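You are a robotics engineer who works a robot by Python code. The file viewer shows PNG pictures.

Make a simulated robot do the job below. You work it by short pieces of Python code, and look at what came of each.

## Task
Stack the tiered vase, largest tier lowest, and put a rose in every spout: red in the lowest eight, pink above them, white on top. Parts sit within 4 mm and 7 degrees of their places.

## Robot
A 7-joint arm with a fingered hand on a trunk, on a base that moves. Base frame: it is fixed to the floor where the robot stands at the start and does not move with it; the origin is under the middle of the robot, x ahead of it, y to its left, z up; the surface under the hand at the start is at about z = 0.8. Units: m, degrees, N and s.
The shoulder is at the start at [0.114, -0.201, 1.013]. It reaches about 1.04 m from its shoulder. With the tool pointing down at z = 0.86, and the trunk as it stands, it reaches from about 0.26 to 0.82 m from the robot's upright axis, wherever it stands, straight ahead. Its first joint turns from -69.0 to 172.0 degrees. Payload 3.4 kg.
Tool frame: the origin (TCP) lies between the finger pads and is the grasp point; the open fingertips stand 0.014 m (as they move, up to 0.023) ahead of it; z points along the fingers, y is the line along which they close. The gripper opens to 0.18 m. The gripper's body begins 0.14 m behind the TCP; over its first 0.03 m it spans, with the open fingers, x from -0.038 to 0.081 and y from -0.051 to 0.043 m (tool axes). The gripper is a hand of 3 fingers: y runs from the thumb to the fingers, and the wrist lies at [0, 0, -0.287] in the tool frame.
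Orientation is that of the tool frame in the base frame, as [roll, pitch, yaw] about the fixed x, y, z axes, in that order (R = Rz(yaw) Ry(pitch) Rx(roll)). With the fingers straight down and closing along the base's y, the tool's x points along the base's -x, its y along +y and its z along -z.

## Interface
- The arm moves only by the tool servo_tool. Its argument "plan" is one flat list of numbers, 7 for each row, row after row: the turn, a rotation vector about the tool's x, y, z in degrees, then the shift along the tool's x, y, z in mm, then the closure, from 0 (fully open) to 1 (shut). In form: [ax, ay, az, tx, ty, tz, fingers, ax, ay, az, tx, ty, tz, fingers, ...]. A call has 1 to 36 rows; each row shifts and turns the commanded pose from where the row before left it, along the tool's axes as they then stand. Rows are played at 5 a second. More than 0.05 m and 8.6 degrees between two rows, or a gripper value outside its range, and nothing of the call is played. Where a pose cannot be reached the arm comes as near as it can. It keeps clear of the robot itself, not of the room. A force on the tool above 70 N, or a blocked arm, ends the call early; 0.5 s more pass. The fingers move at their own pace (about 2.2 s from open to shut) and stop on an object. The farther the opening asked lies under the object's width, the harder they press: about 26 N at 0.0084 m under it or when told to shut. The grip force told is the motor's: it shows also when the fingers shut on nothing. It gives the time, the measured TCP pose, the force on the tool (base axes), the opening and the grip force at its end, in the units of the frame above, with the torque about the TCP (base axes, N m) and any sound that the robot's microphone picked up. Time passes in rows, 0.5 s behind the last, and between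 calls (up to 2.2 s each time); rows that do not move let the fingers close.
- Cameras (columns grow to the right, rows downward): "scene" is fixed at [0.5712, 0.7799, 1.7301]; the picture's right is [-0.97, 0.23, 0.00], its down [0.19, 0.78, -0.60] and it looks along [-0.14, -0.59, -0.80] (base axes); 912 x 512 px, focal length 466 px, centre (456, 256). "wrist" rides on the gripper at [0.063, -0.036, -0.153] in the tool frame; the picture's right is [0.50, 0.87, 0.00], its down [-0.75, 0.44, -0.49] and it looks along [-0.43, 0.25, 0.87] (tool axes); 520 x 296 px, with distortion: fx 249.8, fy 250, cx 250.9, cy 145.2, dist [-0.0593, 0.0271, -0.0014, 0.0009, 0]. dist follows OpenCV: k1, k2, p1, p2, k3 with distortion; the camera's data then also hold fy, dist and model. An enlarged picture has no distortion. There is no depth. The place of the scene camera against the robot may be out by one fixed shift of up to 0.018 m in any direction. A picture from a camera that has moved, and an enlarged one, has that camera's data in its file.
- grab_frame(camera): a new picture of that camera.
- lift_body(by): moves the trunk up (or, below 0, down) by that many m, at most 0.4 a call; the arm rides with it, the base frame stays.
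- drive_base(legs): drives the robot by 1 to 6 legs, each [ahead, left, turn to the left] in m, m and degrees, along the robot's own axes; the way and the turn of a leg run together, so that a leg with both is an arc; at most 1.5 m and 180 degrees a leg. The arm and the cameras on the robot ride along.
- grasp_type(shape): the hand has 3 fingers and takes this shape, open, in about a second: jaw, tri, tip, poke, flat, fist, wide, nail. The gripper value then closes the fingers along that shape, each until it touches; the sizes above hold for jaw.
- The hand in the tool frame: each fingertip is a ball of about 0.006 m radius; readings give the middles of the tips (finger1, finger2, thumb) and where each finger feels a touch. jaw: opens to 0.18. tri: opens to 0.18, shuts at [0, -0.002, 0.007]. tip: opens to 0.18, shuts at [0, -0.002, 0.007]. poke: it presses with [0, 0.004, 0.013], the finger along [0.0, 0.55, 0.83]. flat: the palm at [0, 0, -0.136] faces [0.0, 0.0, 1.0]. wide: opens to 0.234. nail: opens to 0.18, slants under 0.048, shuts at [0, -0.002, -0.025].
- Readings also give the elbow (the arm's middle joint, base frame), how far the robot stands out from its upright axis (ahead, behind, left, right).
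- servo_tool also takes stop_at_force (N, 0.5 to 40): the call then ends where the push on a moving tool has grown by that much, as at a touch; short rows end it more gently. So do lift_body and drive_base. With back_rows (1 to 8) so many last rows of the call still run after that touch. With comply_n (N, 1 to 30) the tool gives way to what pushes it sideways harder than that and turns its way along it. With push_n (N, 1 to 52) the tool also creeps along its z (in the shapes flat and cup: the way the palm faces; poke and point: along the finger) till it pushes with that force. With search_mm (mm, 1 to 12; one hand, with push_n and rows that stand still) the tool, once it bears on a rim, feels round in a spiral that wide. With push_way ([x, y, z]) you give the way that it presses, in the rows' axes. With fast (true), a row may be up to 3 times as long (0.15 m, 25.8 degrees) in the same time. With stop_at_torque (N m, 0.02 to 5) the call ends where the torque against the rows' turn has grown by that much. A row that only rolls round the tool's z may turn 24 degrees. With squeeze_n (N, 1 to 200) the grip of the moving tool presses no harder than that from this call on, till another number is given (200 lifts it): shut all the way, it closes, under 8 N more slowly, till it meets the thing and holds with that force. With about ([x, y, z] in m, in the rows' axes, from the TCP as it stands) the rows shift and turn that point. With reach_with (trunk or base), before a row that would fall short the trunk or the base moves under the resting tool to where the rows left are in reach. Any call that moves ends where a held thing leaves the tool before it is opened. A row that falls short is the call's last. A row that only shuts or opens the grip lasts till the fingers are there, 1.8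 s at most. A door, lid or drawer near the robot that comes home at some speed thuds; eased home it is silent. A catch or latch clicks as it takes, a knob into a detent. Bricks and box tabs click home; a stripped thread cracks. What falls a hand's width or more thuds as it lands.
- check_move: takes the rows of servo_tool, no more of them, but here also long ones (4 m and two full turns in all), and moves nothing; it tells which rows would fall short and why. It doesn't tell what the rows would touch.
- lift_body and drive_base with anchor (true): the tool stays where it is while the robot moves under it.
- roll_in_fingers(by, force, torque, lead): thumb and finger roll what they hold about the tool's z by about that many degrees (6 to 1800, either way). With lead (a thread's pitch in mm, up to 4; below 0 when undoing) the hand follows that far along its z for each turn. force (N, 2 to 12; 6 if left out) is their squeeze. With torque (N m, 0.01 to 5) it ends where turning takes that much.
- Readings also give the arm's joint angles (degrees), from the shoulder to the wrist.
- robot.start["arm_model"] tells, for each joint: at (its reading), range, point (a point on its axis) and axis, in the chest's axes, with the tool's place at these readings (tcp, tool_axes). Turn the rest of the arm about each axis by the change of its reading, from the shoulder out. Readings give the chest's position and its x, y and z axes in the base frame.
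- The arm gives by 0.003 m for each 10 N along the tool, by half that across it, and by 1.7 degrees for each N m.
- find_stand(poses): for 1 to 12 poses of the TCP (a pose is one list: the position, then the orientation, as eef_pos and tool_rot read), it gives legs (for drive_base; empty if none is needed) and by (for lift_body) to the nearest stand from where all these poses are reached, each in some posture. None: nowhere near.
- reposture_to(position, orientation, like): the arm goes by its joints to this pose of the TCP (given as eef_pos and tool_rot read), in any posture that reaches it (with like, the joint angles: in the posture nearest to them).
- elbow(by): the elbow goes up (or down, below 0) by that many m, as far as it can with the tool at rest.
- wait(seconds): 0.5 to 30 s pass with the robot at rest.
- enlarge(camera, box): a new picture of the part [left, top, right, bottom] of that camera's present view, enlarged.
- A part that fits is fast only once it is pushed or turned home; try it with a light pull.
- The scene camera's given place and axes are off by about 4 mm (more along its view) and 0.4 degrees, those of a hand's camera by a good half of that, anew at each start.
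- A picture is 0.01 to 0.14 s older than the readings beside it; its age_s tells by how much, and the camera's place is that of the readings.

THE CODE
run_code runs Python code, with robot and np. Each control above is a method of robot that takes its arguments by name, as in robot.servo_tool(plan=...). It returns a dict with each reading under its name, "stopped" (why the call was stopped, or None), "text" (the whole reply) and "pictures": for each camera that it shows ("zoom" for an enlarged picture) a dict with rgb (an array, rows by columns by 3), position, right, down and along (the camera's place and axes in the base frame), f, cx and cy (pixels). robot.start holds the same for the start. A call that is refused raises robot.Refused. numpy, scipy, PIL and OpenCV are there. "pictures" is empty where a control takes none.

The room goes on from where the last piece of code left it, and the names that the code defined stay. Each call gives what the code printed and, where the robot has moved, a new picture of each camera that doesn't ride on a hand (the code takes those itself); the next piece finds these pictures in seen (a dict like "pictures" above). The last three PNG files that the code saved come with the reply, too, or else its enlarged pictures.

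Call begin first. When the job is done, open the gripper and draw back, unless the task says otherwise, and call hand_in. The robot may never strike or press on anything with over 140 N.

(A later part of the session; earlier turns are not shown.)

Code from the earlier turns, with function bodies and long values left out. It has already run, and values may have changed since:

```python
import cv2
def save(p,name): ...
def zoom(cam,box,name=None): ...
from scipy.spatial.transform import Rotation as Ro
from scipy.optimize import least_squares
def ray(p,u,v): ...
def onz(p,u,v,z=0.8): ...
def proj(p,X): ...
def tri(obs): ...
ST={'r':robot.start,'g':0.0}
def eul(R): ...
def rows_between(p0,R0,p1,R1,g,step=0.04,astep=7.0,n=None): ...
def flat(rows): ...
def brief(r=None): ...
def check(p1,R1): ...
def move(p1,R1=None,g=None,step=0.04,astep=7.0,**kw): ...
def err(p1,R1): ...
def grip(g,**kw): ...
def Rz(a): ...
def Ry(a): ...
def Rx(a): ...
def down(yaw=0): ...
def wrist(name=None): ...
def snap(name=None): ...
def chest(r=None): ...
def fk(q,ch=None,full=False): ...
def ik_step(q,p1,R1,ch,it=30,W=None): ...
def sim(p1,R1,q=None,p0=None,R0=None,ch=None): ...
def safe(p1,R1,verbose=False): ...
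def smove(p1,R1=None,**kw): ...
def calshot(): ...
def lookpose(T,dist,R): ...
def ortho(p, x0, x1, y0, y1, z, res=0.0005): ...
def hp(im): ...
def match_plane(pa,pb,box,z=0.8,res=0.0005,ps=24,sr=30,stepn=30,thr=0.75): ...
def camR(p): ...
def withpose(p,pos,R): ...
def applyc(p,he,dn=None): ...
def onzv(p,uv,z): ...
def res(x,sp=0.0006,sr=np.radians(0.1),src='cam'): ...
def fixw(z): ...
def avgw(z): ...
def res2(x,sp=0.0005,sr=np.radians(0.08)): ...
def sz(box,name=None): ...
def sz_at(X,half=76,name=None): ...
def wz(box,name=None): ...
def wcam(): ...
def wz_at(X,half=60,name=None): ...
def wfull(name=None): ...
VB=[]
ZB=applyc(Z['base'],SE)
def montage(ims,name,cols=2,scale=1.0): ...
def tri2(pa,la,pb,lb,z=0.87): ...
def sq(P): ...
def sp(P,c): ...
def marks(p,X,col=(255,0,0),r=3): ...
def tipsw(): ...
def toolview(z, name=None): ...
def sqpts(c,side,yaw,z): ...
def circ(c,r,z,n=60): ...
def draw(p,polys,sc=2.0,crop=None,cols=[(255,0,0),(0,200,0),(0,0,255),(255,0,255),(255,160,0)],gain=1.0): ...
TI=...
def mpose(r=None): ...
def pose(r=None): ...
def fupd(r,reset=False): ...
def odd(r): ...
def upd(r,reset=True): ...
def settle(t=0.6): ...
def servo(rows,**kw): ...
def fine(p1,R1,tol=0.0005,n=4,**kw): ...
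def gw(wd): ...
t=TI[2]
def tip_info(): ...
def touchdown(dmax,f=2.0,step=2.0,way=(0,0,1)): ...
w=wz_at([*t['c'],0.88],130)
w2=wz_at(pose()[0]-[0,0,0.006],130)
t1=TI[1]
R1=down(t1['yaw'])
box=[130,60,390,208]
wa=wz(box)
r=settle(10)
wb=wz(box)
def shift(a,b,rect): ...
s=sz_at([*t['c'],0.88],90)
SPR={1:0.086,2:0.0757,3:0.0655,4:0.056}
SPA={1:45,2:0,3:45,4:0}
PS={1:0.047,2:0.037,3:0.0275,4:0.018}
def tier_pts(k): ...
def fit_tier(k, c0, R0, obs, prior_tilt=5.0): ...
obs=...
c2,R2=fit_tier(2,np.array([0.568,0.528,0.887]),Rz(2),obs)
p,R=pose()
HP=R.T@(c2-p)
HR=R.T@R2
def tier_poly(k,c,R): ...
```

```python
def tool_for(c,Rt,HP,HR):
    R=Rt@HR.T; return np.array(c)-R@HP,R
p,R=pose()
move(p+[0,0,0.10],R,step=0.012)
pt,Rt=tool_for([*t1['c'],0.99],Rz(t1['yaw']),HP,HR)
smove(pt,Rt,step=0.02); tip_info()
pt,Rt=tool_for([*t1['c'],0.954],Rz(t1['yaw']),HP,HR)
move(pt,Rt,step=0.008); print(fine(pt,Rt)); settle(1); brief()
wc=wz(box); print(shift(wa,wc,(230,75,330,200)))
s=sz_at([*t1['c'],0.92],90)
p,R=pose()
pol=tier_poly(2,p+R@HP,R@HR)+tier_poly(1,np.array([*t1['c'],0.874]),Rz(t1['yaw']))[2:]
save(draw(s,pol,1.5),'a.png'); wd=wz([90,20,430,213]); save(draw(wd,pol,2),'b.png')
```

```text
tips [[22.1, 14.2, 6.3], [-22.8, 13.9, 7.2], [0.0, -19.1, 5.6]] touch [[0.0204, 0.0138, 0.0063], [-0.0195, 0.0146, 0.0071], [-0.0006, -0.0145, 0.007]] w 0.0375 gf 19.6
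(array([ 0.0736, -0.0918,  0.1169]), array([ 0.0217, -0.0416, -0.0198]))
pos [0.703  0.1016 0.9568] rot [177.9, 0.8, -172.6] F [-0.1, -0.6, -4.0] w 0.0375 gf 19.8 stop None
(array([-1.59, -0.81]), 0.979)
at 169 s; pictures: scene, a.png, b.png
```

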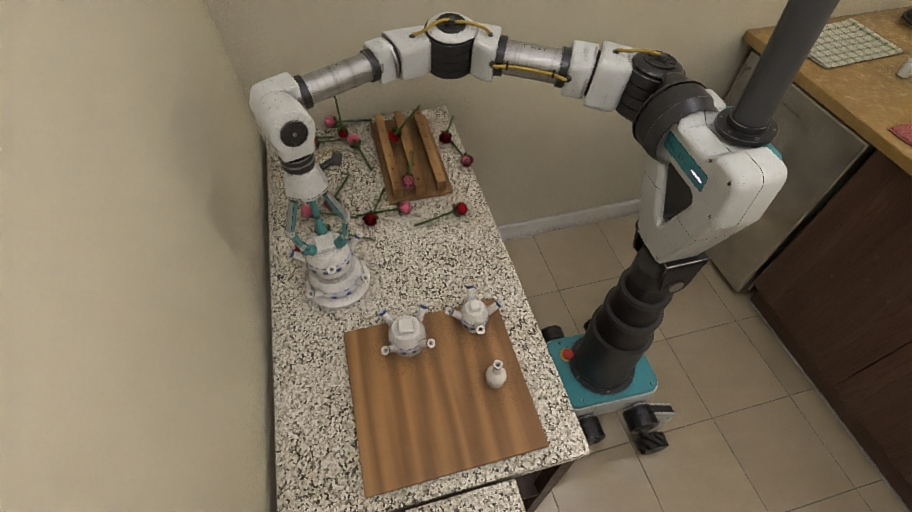

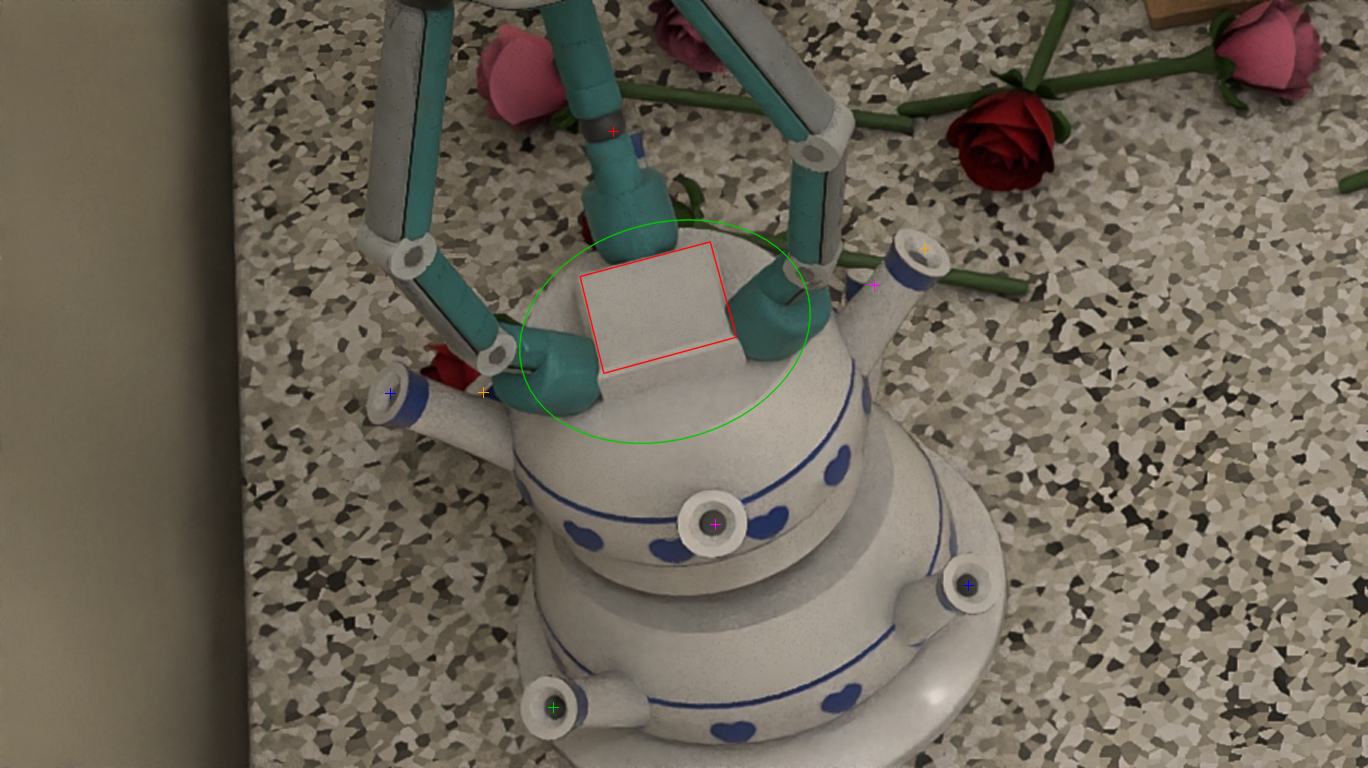

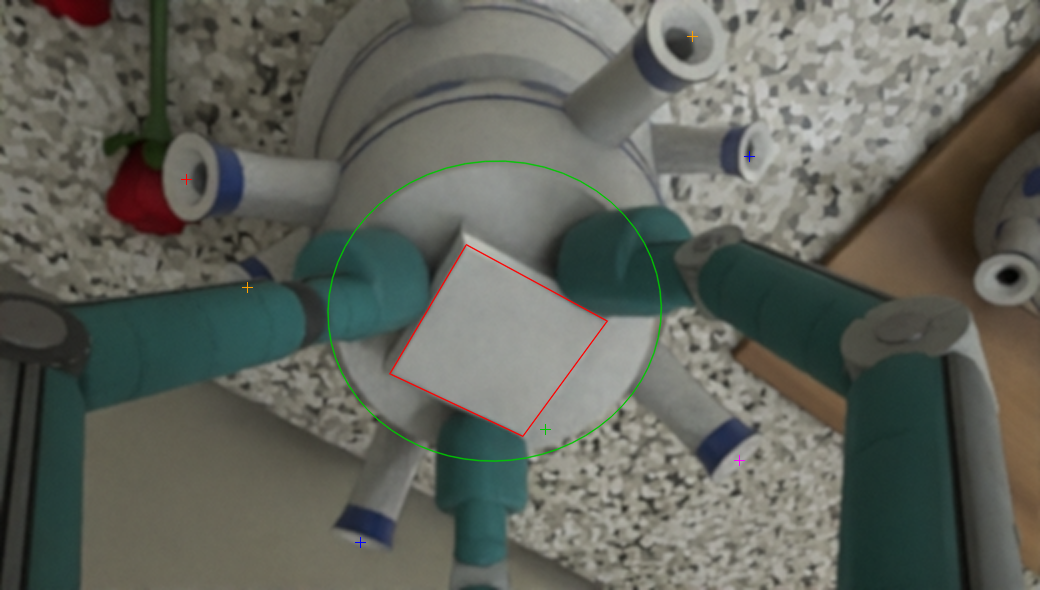

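```python
obs=[(s,'m',u/1.5,v/1.5) for u,v in [(387,394),(713,524),(922,252)]]+[(wd,'m',u/2,v/2) for u,v in [(188,178),(688,38),(738,457),(361,541)]]+[(wd,'p',u/2,v/2) for u,v in [(466,248),(523,435),(391,372)]]
p,R=pose()
c2,R2=fit_tier(2,p+R@HP,R@HR,obs)
print('bottom',c2+R2@[0,0,-0.074])
HP=R.T@(c2-p); HR=R.T@R2
obs1=[(ZB,'m',*a) for a in [(219,132),(528,45),(601,285),(275,381)]]+[(VB[0],'m',*a) for a in [(405,58),(91,231),(328,274)]]+[(VB[1],'m',*a) for a in [(432,44),(93,187),(330,279)]]
c1,R1_=fit_tier(1,np.array([0.702,0.108,0.874]),Rz(7),obs1,prior_tilt=0.05)
```

```text
centre [0.7025 0.1081 0.9531] rpy [ 0.3 -0.4  7.2] res mm [ 0.4  0.3  0.3  0.5  0.6 -0.2  0.   0.4  0.1 -0.  -0.2  0.7 -0.1  0.3 -0.2 -0.8 -0.3  0.1 -0.4  0.2]
bottom [0.703  0.1086 0.8791]
centre [0.7018 0.1074 0.8753] rpy [-0.   0.   7.2] res mm [ 0.7 -0.4 -0.3  0.8 -0.1 -1.2  0.2 -1.3 -0.7  0.8  0.1 -0.2  0.  -0.6 -1.1  1.   0.8  1.4 -1.3 -0.9]
at 169 s; pictures: none, as the robot has not moved
```

```python
TI[1]['c']=(0.7019,0.1077); TI[1]['zt']=0.8745
pt,Rt=tool_for([*TI[1]['c'],0.952],Rz(7.2),HP,HR)
move(pt,Rt)
dn=pose()[1].T@np.array([0,0,-1.])
r=touchdown(0.018,3.0,1.0,dn); brief(); p,R=pose(); print('peg top z',(p+R@HP))
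r=settle(1); print(r.get('mean force'),r['moment']); tip_info()
```

```text
>> stopped in row 17: the force on the tool changed by as much as was asked; the commanded pose now lies on the row's line, as far along as the tool got
pos [0.7012 0.1027 0.9413] rot [178.2, 0.0, -172.6] F [1.4, -0.7, -2.5] w 0.0375 gf 20.1 stop stopped in row 17: the force on the tool changed by as much as was asked; the commanded pose now lies on the row's line, as far along as the tool got
peg top z [0.7006 0.109  0.9374]
[0.71, -0.34, -3.07] [-0.05, -0.03, -0.01]
 tips [[22.1, 14.2, 6.3], [-22.8, 13.9, 7.2], [0.0, -19.1, 5.6]] touch [[0.0199, 0.0138, 0.007], [-0.0202, 0.0142, 0.0076], [0.0001, -0.0151, 0.0064]] w 0.0375 gf 19.7
at 174 s; pictures: scene
```

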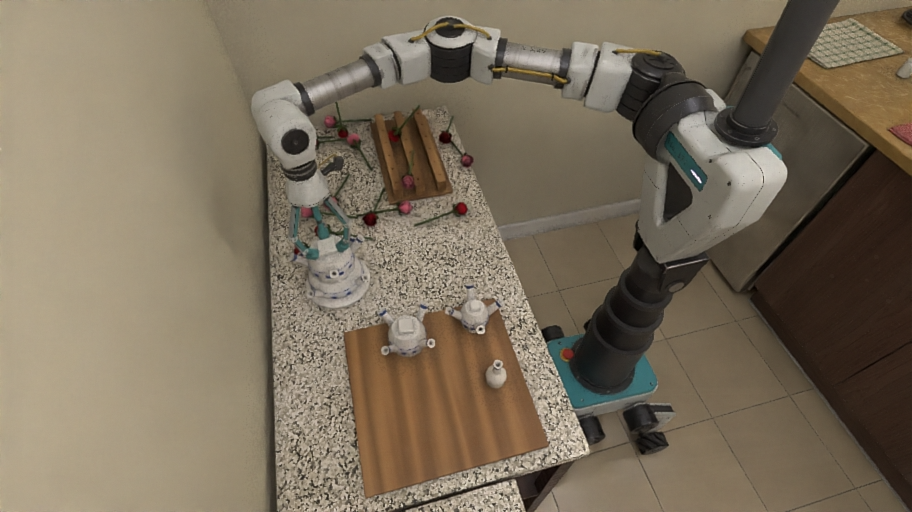

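```python
r=touchdown(0.003,5.0,0.5,dn); r=settle(1); print(r.get('mean force')); brief()
grip(gw(0.062)); settle(0.5); tip_info()
p,R=pose(); move(p+[0,0,0.05],R,step=0.01); settle()
s=sz_at([*t1['c'],0.91],80); wd=wz_at([*t1['c'],0.93],150)
pol=tier_poly(2,np.array([*TI[1]['c'],0.9385]),Rz(7.2))
save(draw(s,pol,1.5),'a.png'); save(draw(wd,pol,2),'b.png')
```

```text
>> stopped in row 6: the force on the tool changed by as much as was asked; the commanded pose now lies on the row's line, as far along as the tool got
[1.75, -1.23, -2.54]
pos [0.7012 0.103  0.9413] rot [178.2, 0.1, -172.6] F [1.8, -1.0, -2.1] w 0.0376 gf 19.7 stop None
 tips [[33.3, 19.4, 6.5], [-32.2, 18.8, 6.9], [0.3, -37.9, 6.6]] touch [None, [-0.0347, 0.016, 0.0144], None] w 0.0629 gf 0.1
at 181 s; pictures: scene, a.png, b.png
```

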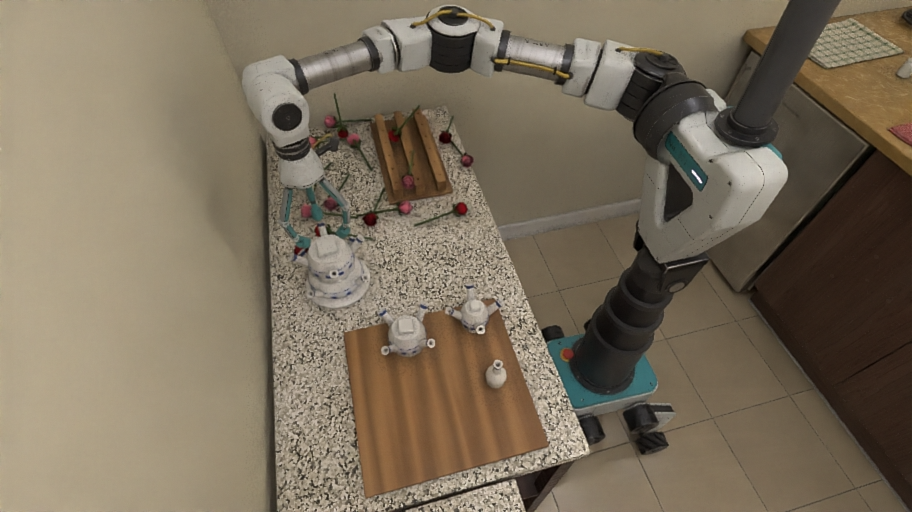

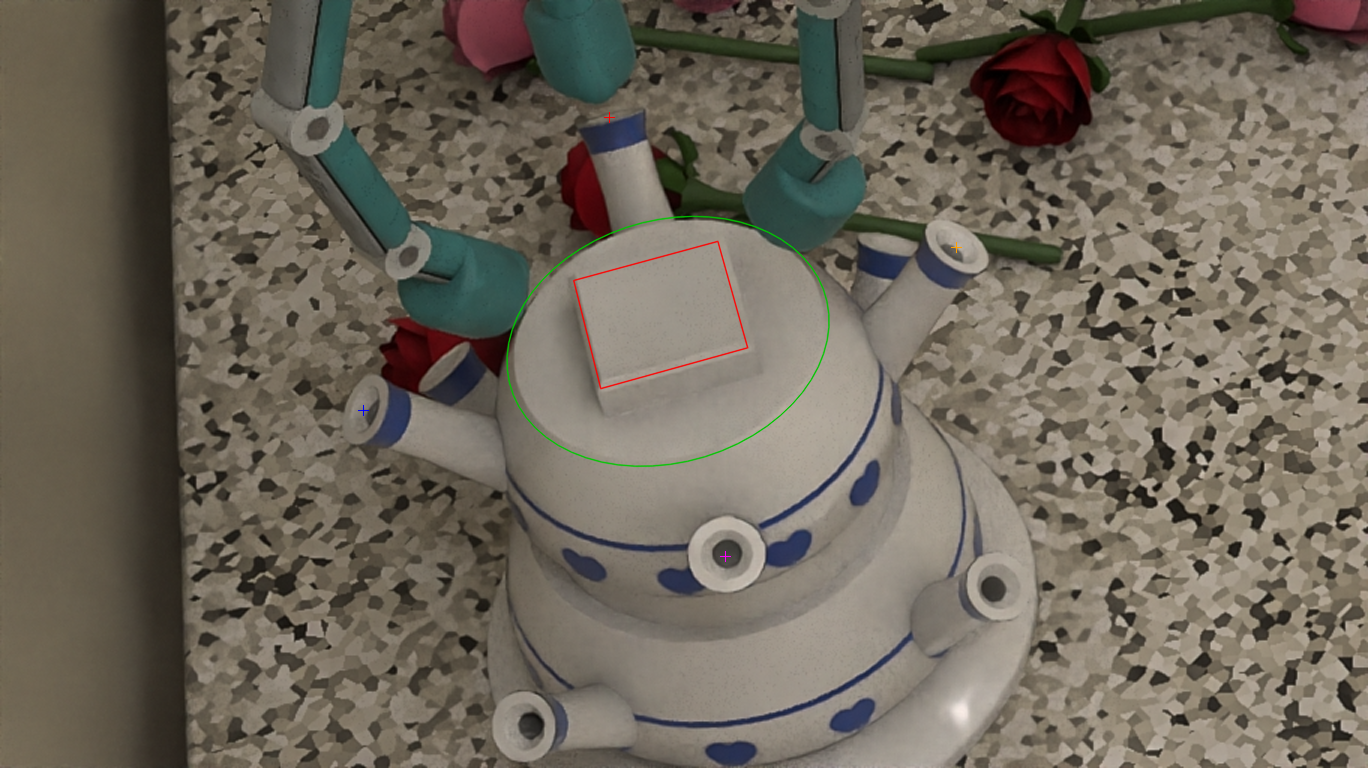

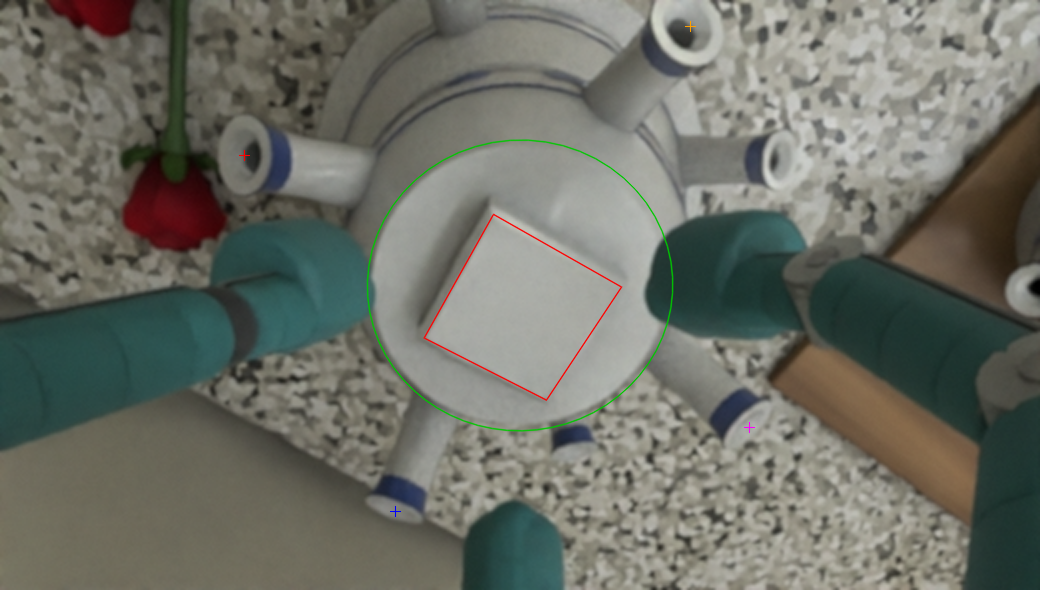

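```python
t=TI[3]; R=down(t['yaw']); c=np.array([*t['c'],0])-R[:,1]*0.003
smove([0.64,0.2,1.0],R); smove(c+[0,0,0.95],R,g=gw(0.045)); print(fine(c+[0,0,0.905],R)); settle(); brief()
w=wz_at([*t['c'],0.88],130); s=sz_at([*t['c'],0.88])
pol=tier_poly(3,np.array([*t['c'],t['zt']]),Rz(t['yaw']))
save(draw(w,pol),'a.png'); save(draw(s,pol,1),'b.png')
```

```text
(array([-0.1907, -0.4536,  0.    ]), array([ 0.0264, -0.0613, -0.0298]))
pos [0.5658 0.3026 0.905 ] rot [179.9, 0.2, 176.7] F [0.7, -0.4, 0.4] w 0.0451 gf 0.0 stop None
at 187 s; pictures: scene, a.png, b.png
```

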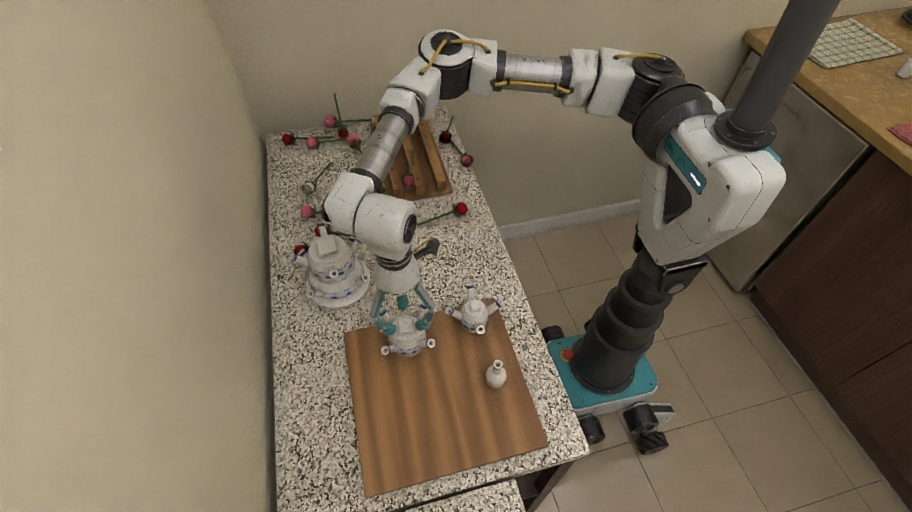

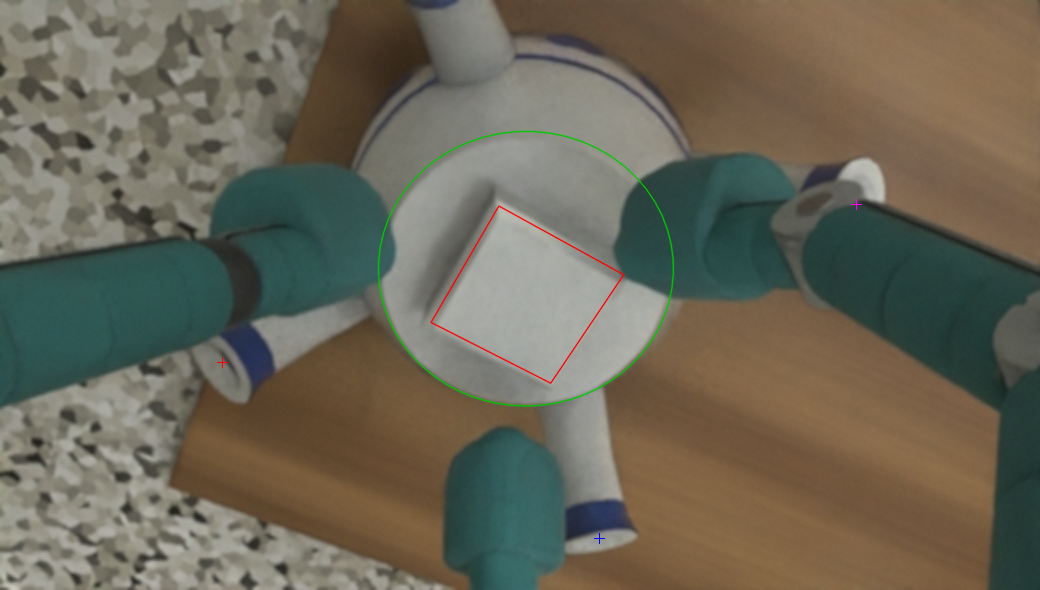

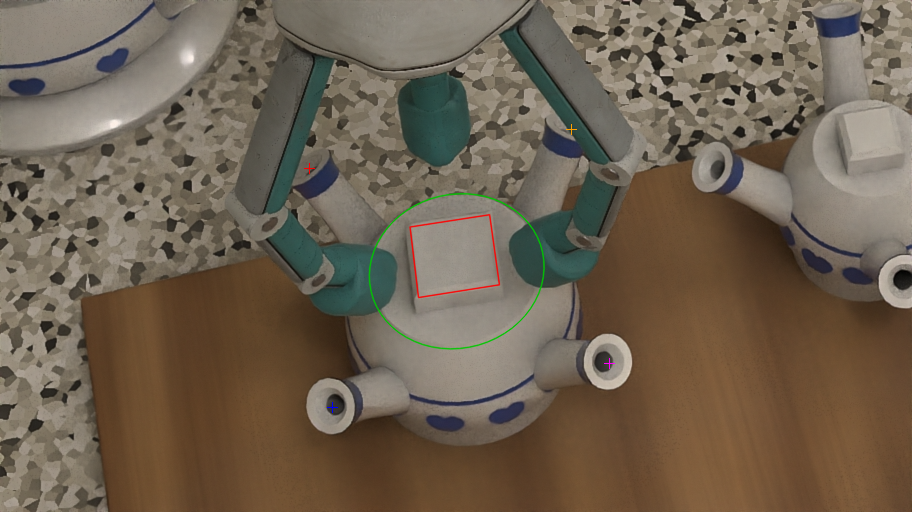

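```python
move(c+[0,0,0.892],R,step=0.007)
r=touchdown(0.009,2.0,1.0); brief(); tip_info()
assert 0.883<pose()[0][2]<0.888
r=servo([[0,0,0,0,0,0.5,ST['g']]])
r=grip(1.0,squeeze_n=16); settle(0.5); tip_info()
r=servo([[0,0,0,0,0,-2,1]]*4); r=settle(2); print(r.get('mean force')); brief(); tip_info()
wa=wz(box); settle(3); wb=wz(box); print(shift(wa,wb,(230,85,310,180)))
wd=wz([90,20,430,213]); s=sz_at([*t['c'],0.88])
save(draw(wd,[]),'a.png'); save(s,'b.png')
```

```text
>> stopped in row 8: the force on the tool changed by as much as was asked; the commanded pose now lies on the row's line, as far along as the tool got
pos [0.5674 0.3015 0.887 ] rot [179.9, 0.2, 176.7] F [-0.5, -1.2, 1.0] w 0.0455 gf 0.3 stop stopped in row 8: the force on the tool changed by as much as was asked; the commanded pose now lies on the row's line, as far along as the tool got
 tips [[25.4, 15.5, 7.0], [-25.3, 15.3, 7.3], [-0.2, -29.3, 7.1]] touch [[0.0257, 0.0149, 0.0141], None, None] w 0.0455 gf 0.3
 tips [[17.8, 9.1, 5.9], [-18.9, 9.5, 5.7], [0.0, -12.2, 5.8]] touch [[0.0141, 0.0101, 0.0076], [-0.0164, 0.0093, 0.0062], [-0.0002, -0.0088, 0.0059]] w 0.0255 gf 11.0
[-0.01, -0.04, -2.74]
pos [0.5659 0.3009 0.8932] rot [179.9, 0.2, 176.8] F [-0.8, -0.1, -2.4] w 0.0246 gf 16.1 stop None
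 tips [[17.9, 10.8, 6.9], [-18.8, 12.4, 6.7], [-0.5, -10.7, 4.7]] touch [[0.0146, 0.0103, 0.0068], [-0.0162, 0.012, 0.0067], [-0.0005, -0.0061, 0.0048]] w 0.0246 gf 16.1
(array([-0.28,  0.05]), 0.997)
at 200 s; pictures: scene, a.png, b.png
```

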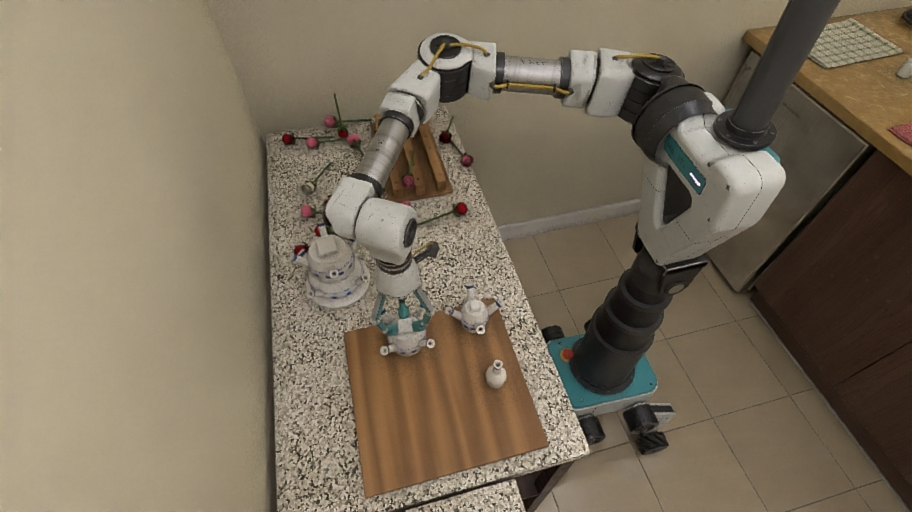

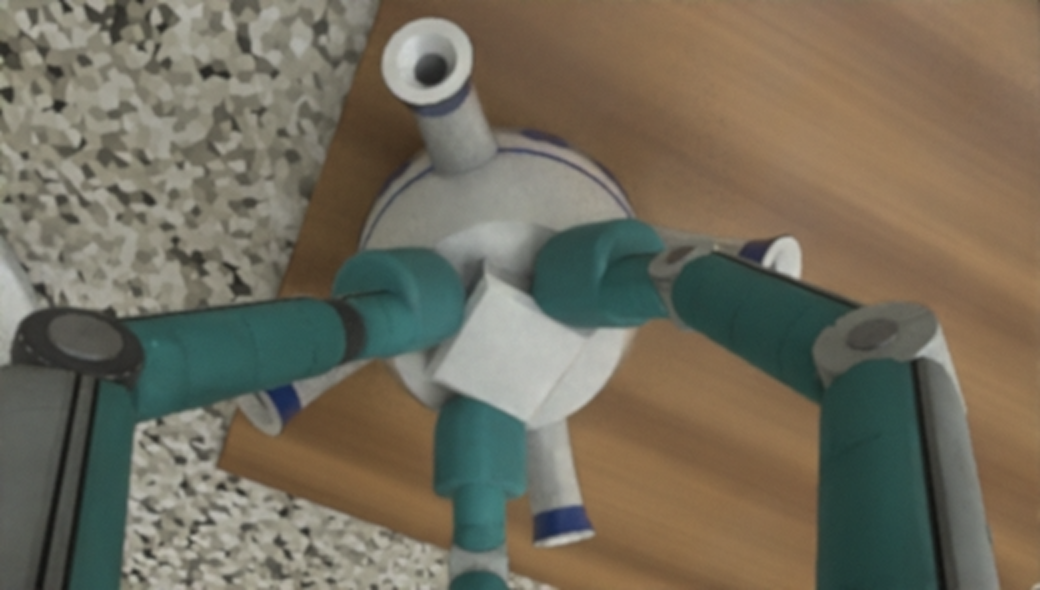

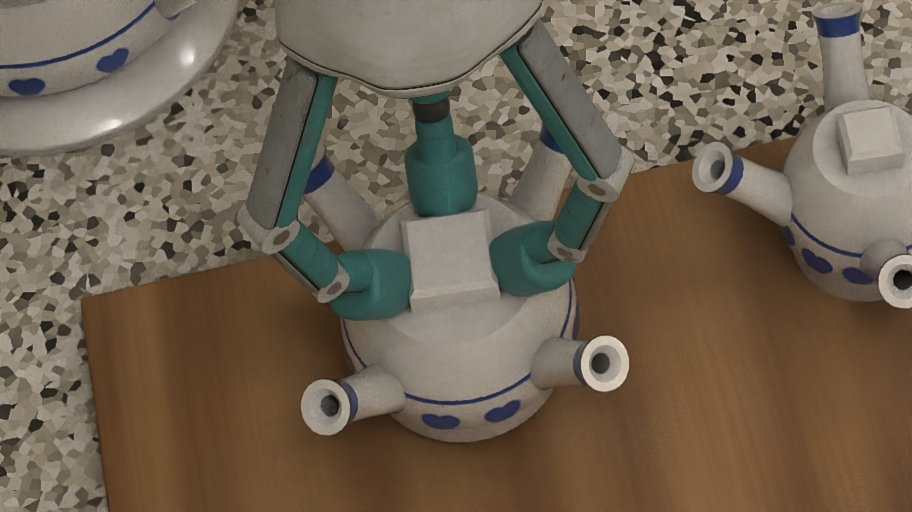

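```python
obs=[(s,'m',326,407),(s,'m',604,363)]+[(s,'p',*a) for a in [(408,222),(485,213),(494,283),(415,293)]]+[(wd,'m',u/2,v/2) for u,v in [(428,62),(258,410),(564,538)]]+[(wd,'p',u/2,v/2) for u,v in [(487,277),(528,418),(435,372)]]
p,R=pose()
c2,R2=fit_tier(3,np.array([0.566,0.310,0.889]),Rz(-3),obs)
HP=R.T@(c2-p); HR=R.T@R2; print(HP*1000)
VC=np.array(TI[1]['c']); VY=7.2
move(p+[0,0,0.15],R,step=0.012)
pt,Rt=tool_for([*VC,1.04],Rz(VY),HP,HR)
smove(pt,Rt,step=0.02); tip_info()
pt,Rt=tool_for([*VC,1.018],Rz(VY),HP,HR)
move(pt,Rt,step=0.008); print(fine(pt,Rt)); settle(1); brief()
s=sz_at([*VC,0.98],80); wd=wz([90,20,430,213])
p,R=pose()
pol=tier_poly(3,p+R@HP,R@HR)+tier_poly(2,np.array([*VC,0.9385]),Rz(VY))[2:]
save(draw(s,pol,1.5),'a.png'); save(draw(wd,pol,2),'b.png')
```

```text
centre [0.5677 0.3101 0.8888] rpy [-1.9 -1.  -3.3] res mm [ 0.4 -0.1  0.8  0.5 -0.7  0.4  0.5 -0.5  0.8  0.2 -0.2  0.9 -0.3 -0.2 -0.6 -0.8  0.   0.4  0.1  0.5  0.   0.5 -1.2  0.4]
[-0.8334  9.5801  5.3321]
 tips [[17.1, 12.4, 6.9], [-19.1, 11.5, 7.2], [-0.2, -10.2, 5.6]] touch [[0.0139, 0.0117, 0.0068], [-0.0161, 0.0116, 0.0073], [-0.0003, -0.006, 0.0058]] w 0.0231 gf 16.5
(array([-0.4775,  0.0515,  0.1138]), array([0.1018, 0.0112, 0.0272]))
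pos [0.7007 0.0982 1.0233] rot [177.6, -0.8, -172.6] F [-0.6, 0.0, -3.2] w 0.0231 gf 15.9 stop None
at 213 s; pictures: scene, a.png, b.png
```

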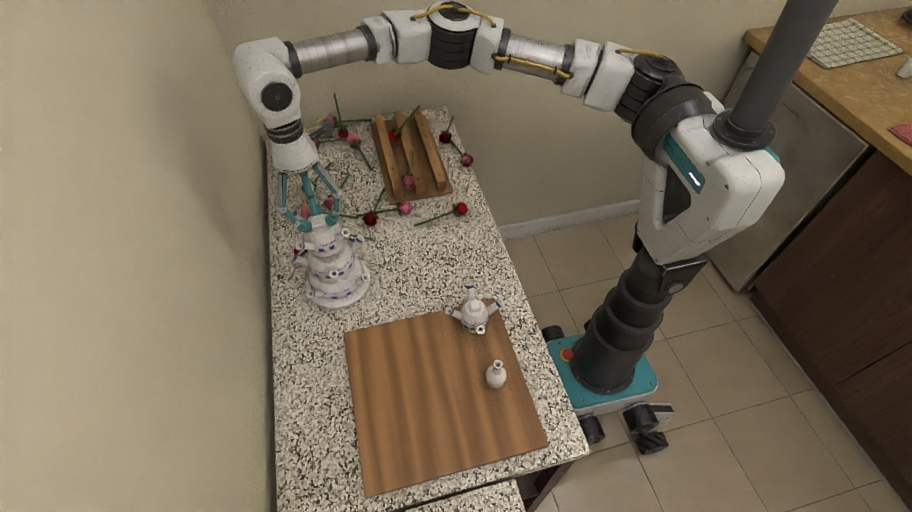

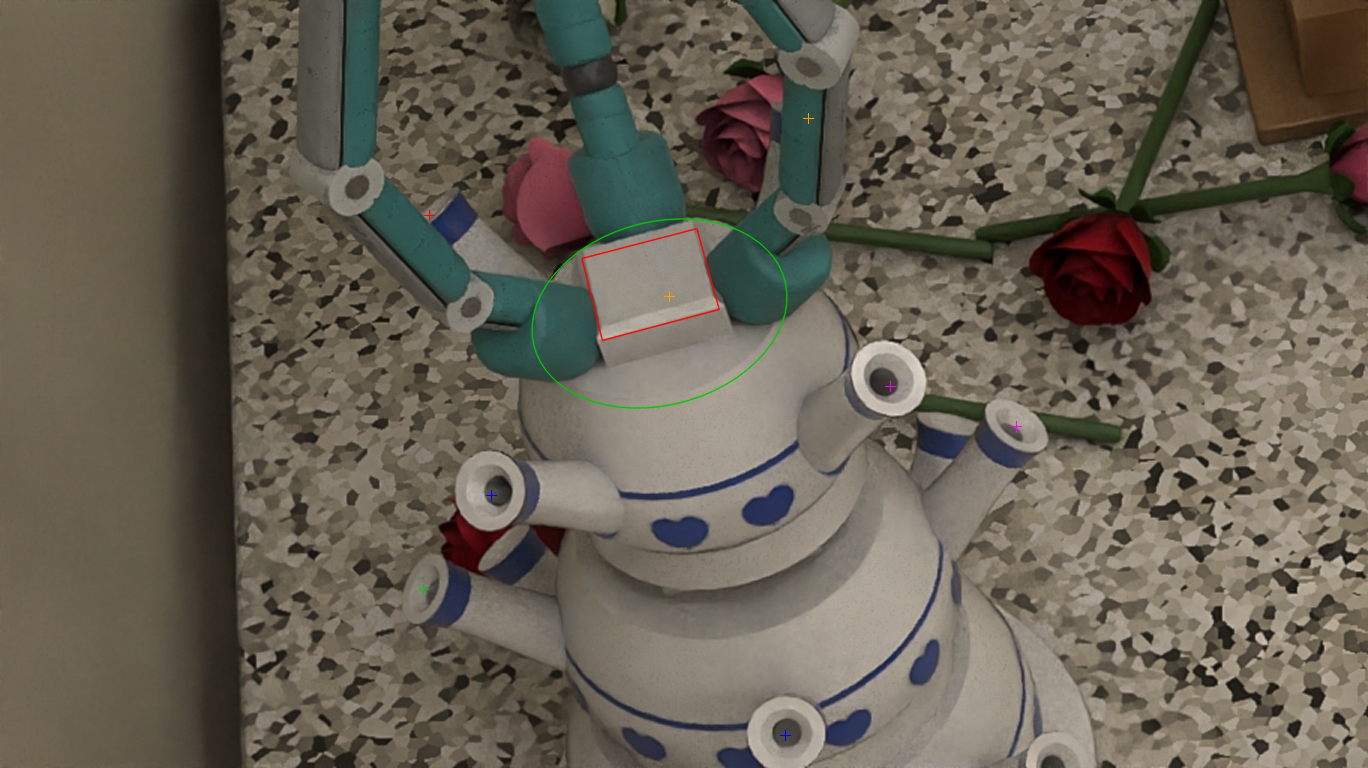

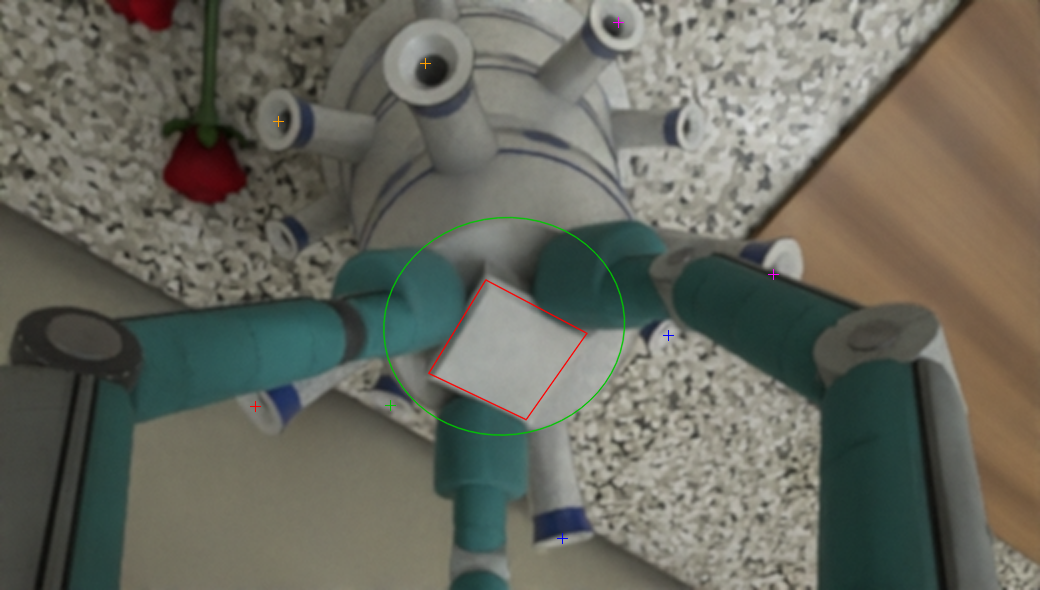

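```python
obs=[(s,'m',u/1.5,v/1.5) for u,v in [(490,490),(889,378)]]+[(s,'p',u/1.5,v/1.5) for u,v in [(583,255),(695,226),(713,296),(602,326)]]+[(wd,'m',u/2,v/2) for u,v in [(428,62),(258,410),(564,540)]]+[(wd,'p',u/2,v/2) for u,v in [(487,279),(528,418),(435,372)]]
p,R=pose()
c2,R2=fit_tier(3,p+R@HP,R@HR,obs); print('bottom',c2+R2@[0,0,-0.074])
HP=R.T@(c2-p); HR=R.T@R2
def seat(ztop,f=3.0):
    pt,Rt=tool_for([*VC,ztop+0.0135],Rz(VY),HP,HR)
    move(pt,Rt)
    dn=pose()[1].T@np.array([0,0,-1.])
    r=touchdown(0.018,f,1.0,dn); p,R=pose(); print('top at',(p+R@HP),'want',ztop)
    r=settle(1); print(r.get('mean force'),r['moment']); tip_info()
seat(1.0025)
```

```text
centre [0.7004 0.108  1.0204] rpy [1.2 0.7 7.4] res mm [ 0.3 -0.4  0.2 -0.4 -0.3 -0.5  0.4 -1.   1.4  1.3  0.   1.9 -0.3 -0.1 -0.5 -1.   0.2  0.6  0.   0.4  0.   1.1 -1.3  0.6]
bottom [0.6994 0.1094 0.9464]
  >> stopped in row 17: the force on the tool changed by as much as was asked; the commanded pose now lies on the row's line, as far along as the tool got
top at [0.7015 0.1084 1.0031] want 1.0025
[-1.73, -0.17, -1.56] [-0.04, 0.01, 0.03]
 tips [[16.9, 10.5, 7.8], [-19.1, 11.5, 7.2], [-0.2, -10.2, 5.6]] touch [[0.0142, 0.0104, 0.0067], [-0.0165, 0.0123, 0.0072], [0.0001, -0.006, 0.0059]] w 0.0231 gf 16.0
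at 218 s; pictures: scene
```

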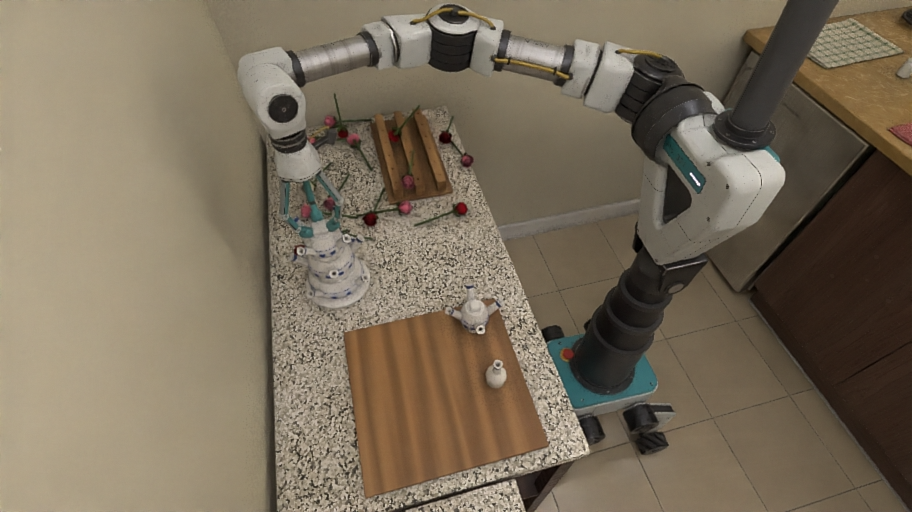

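```python
grip(gw(0.046)); settle(0.5); tip_info()
p,R=pose(); move(p+[0,0,0.05],R,step=0.01); settle()
s=sz_at([*VC,0.97],80); wd=wz_at([*VC,0.99],130)
pol=tier_poly(3,np.array([*VC,1.0025]),Rz(VY))
save(draw(s,pol,1.2),'a.png'); im1=draw(wd,pol,2)
t=TI[4]; R=down(t['yaw']); c=np.array([*t['c'],0])-R[:,1]*0.005
smove([0.55,0.22,1.06],R); smove(c+[0,0,0.95],R,g=gw(0.033)); print(fine(c+[0,0,0.905],R)); settle(); brief()
w=wz_at([*t['c'],0.88],110); s=sz_at([*t['c'],0.88])
pol=tier_poly(4,np.array([*t['c'],t['zt']]),Rz(t['yaw']))
montage([im1,draw(w,pol)],'b.png',cols=1); save(draw(s,pol,1),'c.png')
```

```text
tips [[25.3, 14.2, 7.0], [-26.9, 16.3, 8.0], [-0.8, -29.1, 7.2]] touch [None, [-0.0247, 0.0189, 0.0148], None] w 0.046 gf 0.0
(array([ 0.1727, -0.0693,  0.2373]), array([ 0.0013,  0.03  , -0.    ]))
pos [0.4163 0.2884 0.9059] rot [180.0, -0.2, 177.7] F [-0.1, -0.1, -0.2] w 0.0336 gf 0.0 stop None
at 229 s; pictures: scene, a.png, b.png, c.png
```

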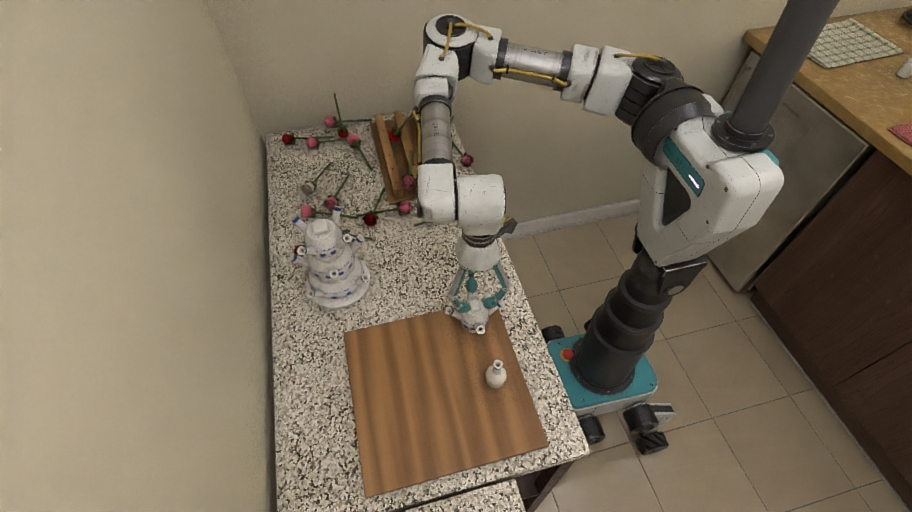

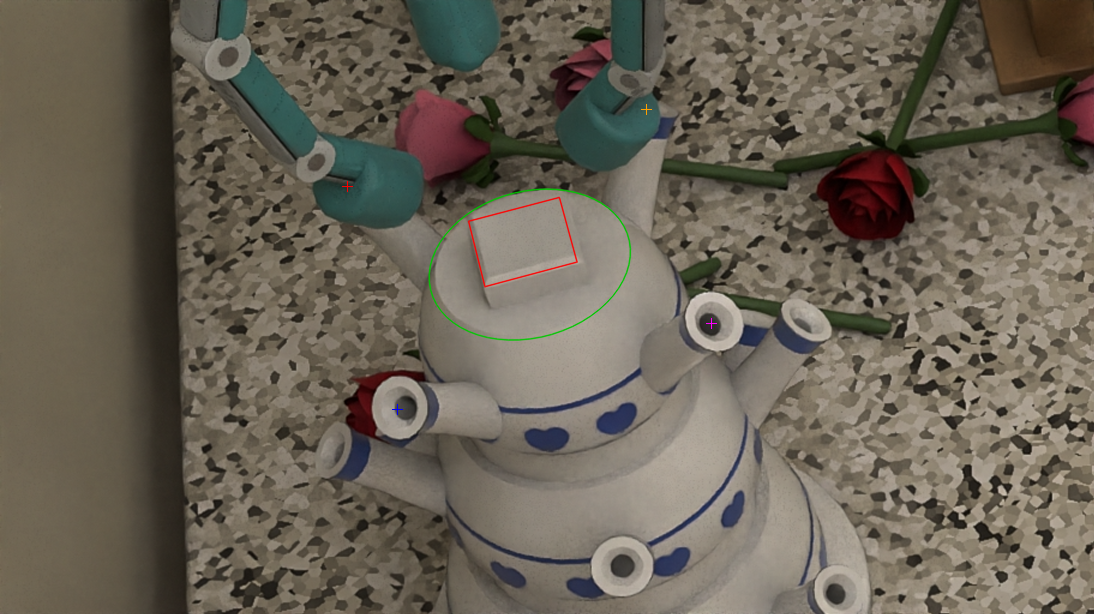

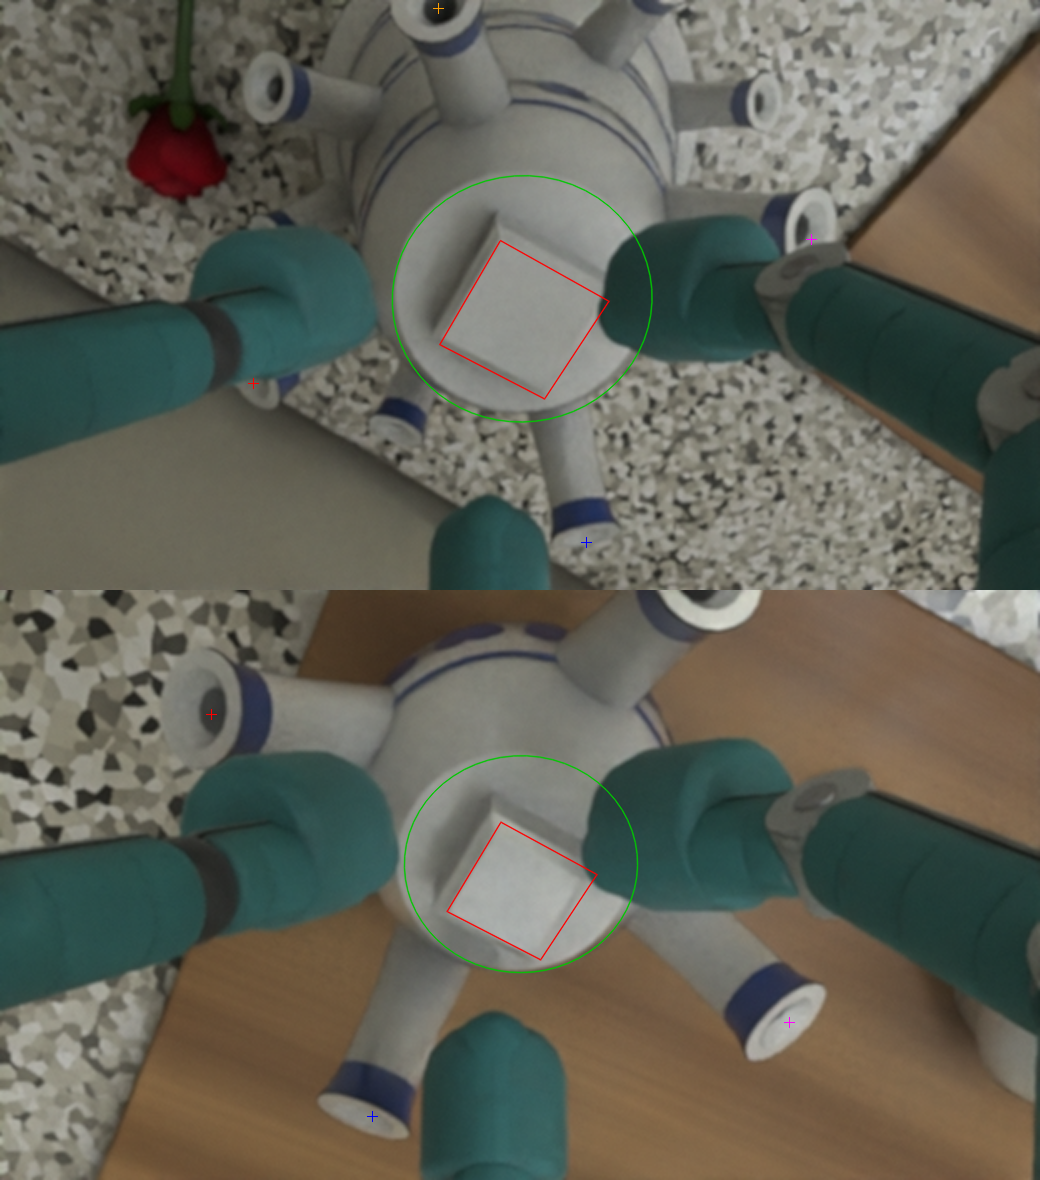

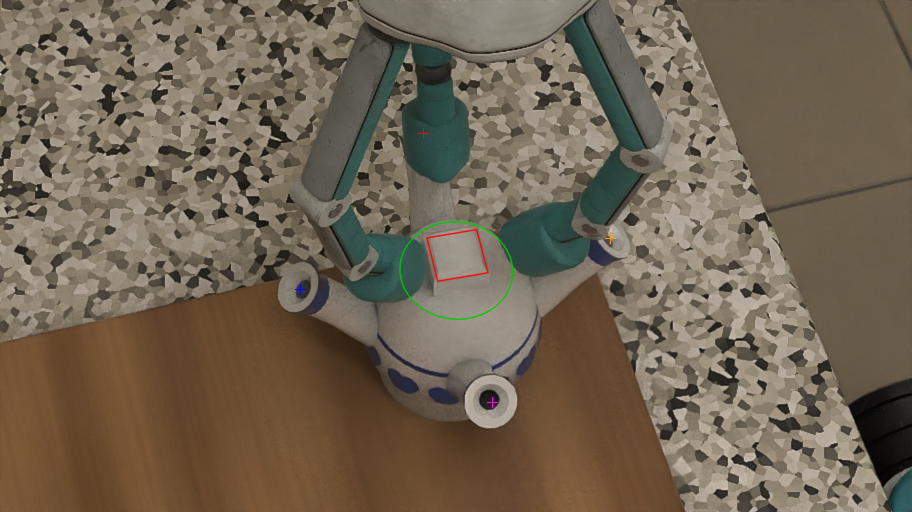

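```python
c=np.array([*t['c'],0])-R[:,1]*0.004
move(c+[0,0,0.893],R,step=0.007); print(fine(c+[0,0,0.890],R))
r=touchdown(0.004,2.0,1.0); brief(); tip_info(); print(pose()[0])
assert 0.883<pose()[0][2]<0.889
r=grip(1.0,squeeze_n=12); settle(1); tip_info()
r=servo([[0,0,0,0,0,-2,1]]*4); r=settle(2); print(r.get('mean force')); brief(); tip_info()
wa=wz(box); settle(3); wb=wz(box); print(shift(wa,wb,(230,95,300,170)))
wd=wz([120,20,420,190]); s=sz_at([*t['c'],0.88])
save(draw(wd,[]),'a.png'); save(draw(s,[],1.5),'b.png')
```

```text
(array([-0.207 ,  0.0986,  0.2983]), array([ 0., -0., -0.]))
pos [0.4164 0.2896 0.8852] rot [180.0, 0.0, 177.6] F [-0.5, -0.1, 0.2] w 0.0336 gf 0.0 stop None
 tips [[19.9, 10.7, 7.3], [-19.0, 10.7, 6.7], [-0.1, -22.5, 6.9]] touch None w 0.0336 gf 0.0
[0.4158 0.2898 0.8861]
 tips [[13.7, 7.6, 6.5], [-15.4, 6.5, 6.3], [0.5, -10.2, 6.0]] touch [[0.0096, 0.0077, 0.0061], [-0.0096, 0.0069, 0.0059], [-0.0005, -0.0056, 0.0058]] w 0.0203 gf 8.6
[0.01, 0.08, -1.75]
pos [0.4158 0.2897 0.8934] rot [180.0, 0.0, 177.6] F [0.0, -0.2, -1.1] w 0.0199 gf 12.6 stop None
 tips [[12.5, 9.0, 5.9], [-13.3, 8.2, 6.8], [0.1, -9.4, 5.2]] touch [[0.0099, 0.0087, 0.0061], [-0.01, 0.008, 0.006], [-0.0005, -0.0051, 0.0057]] w 0.0199 gf 12.6
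(array([ 0.92, -0.31]), 0.998)
at 241 s; pictures: scene, a.png, b.png
```

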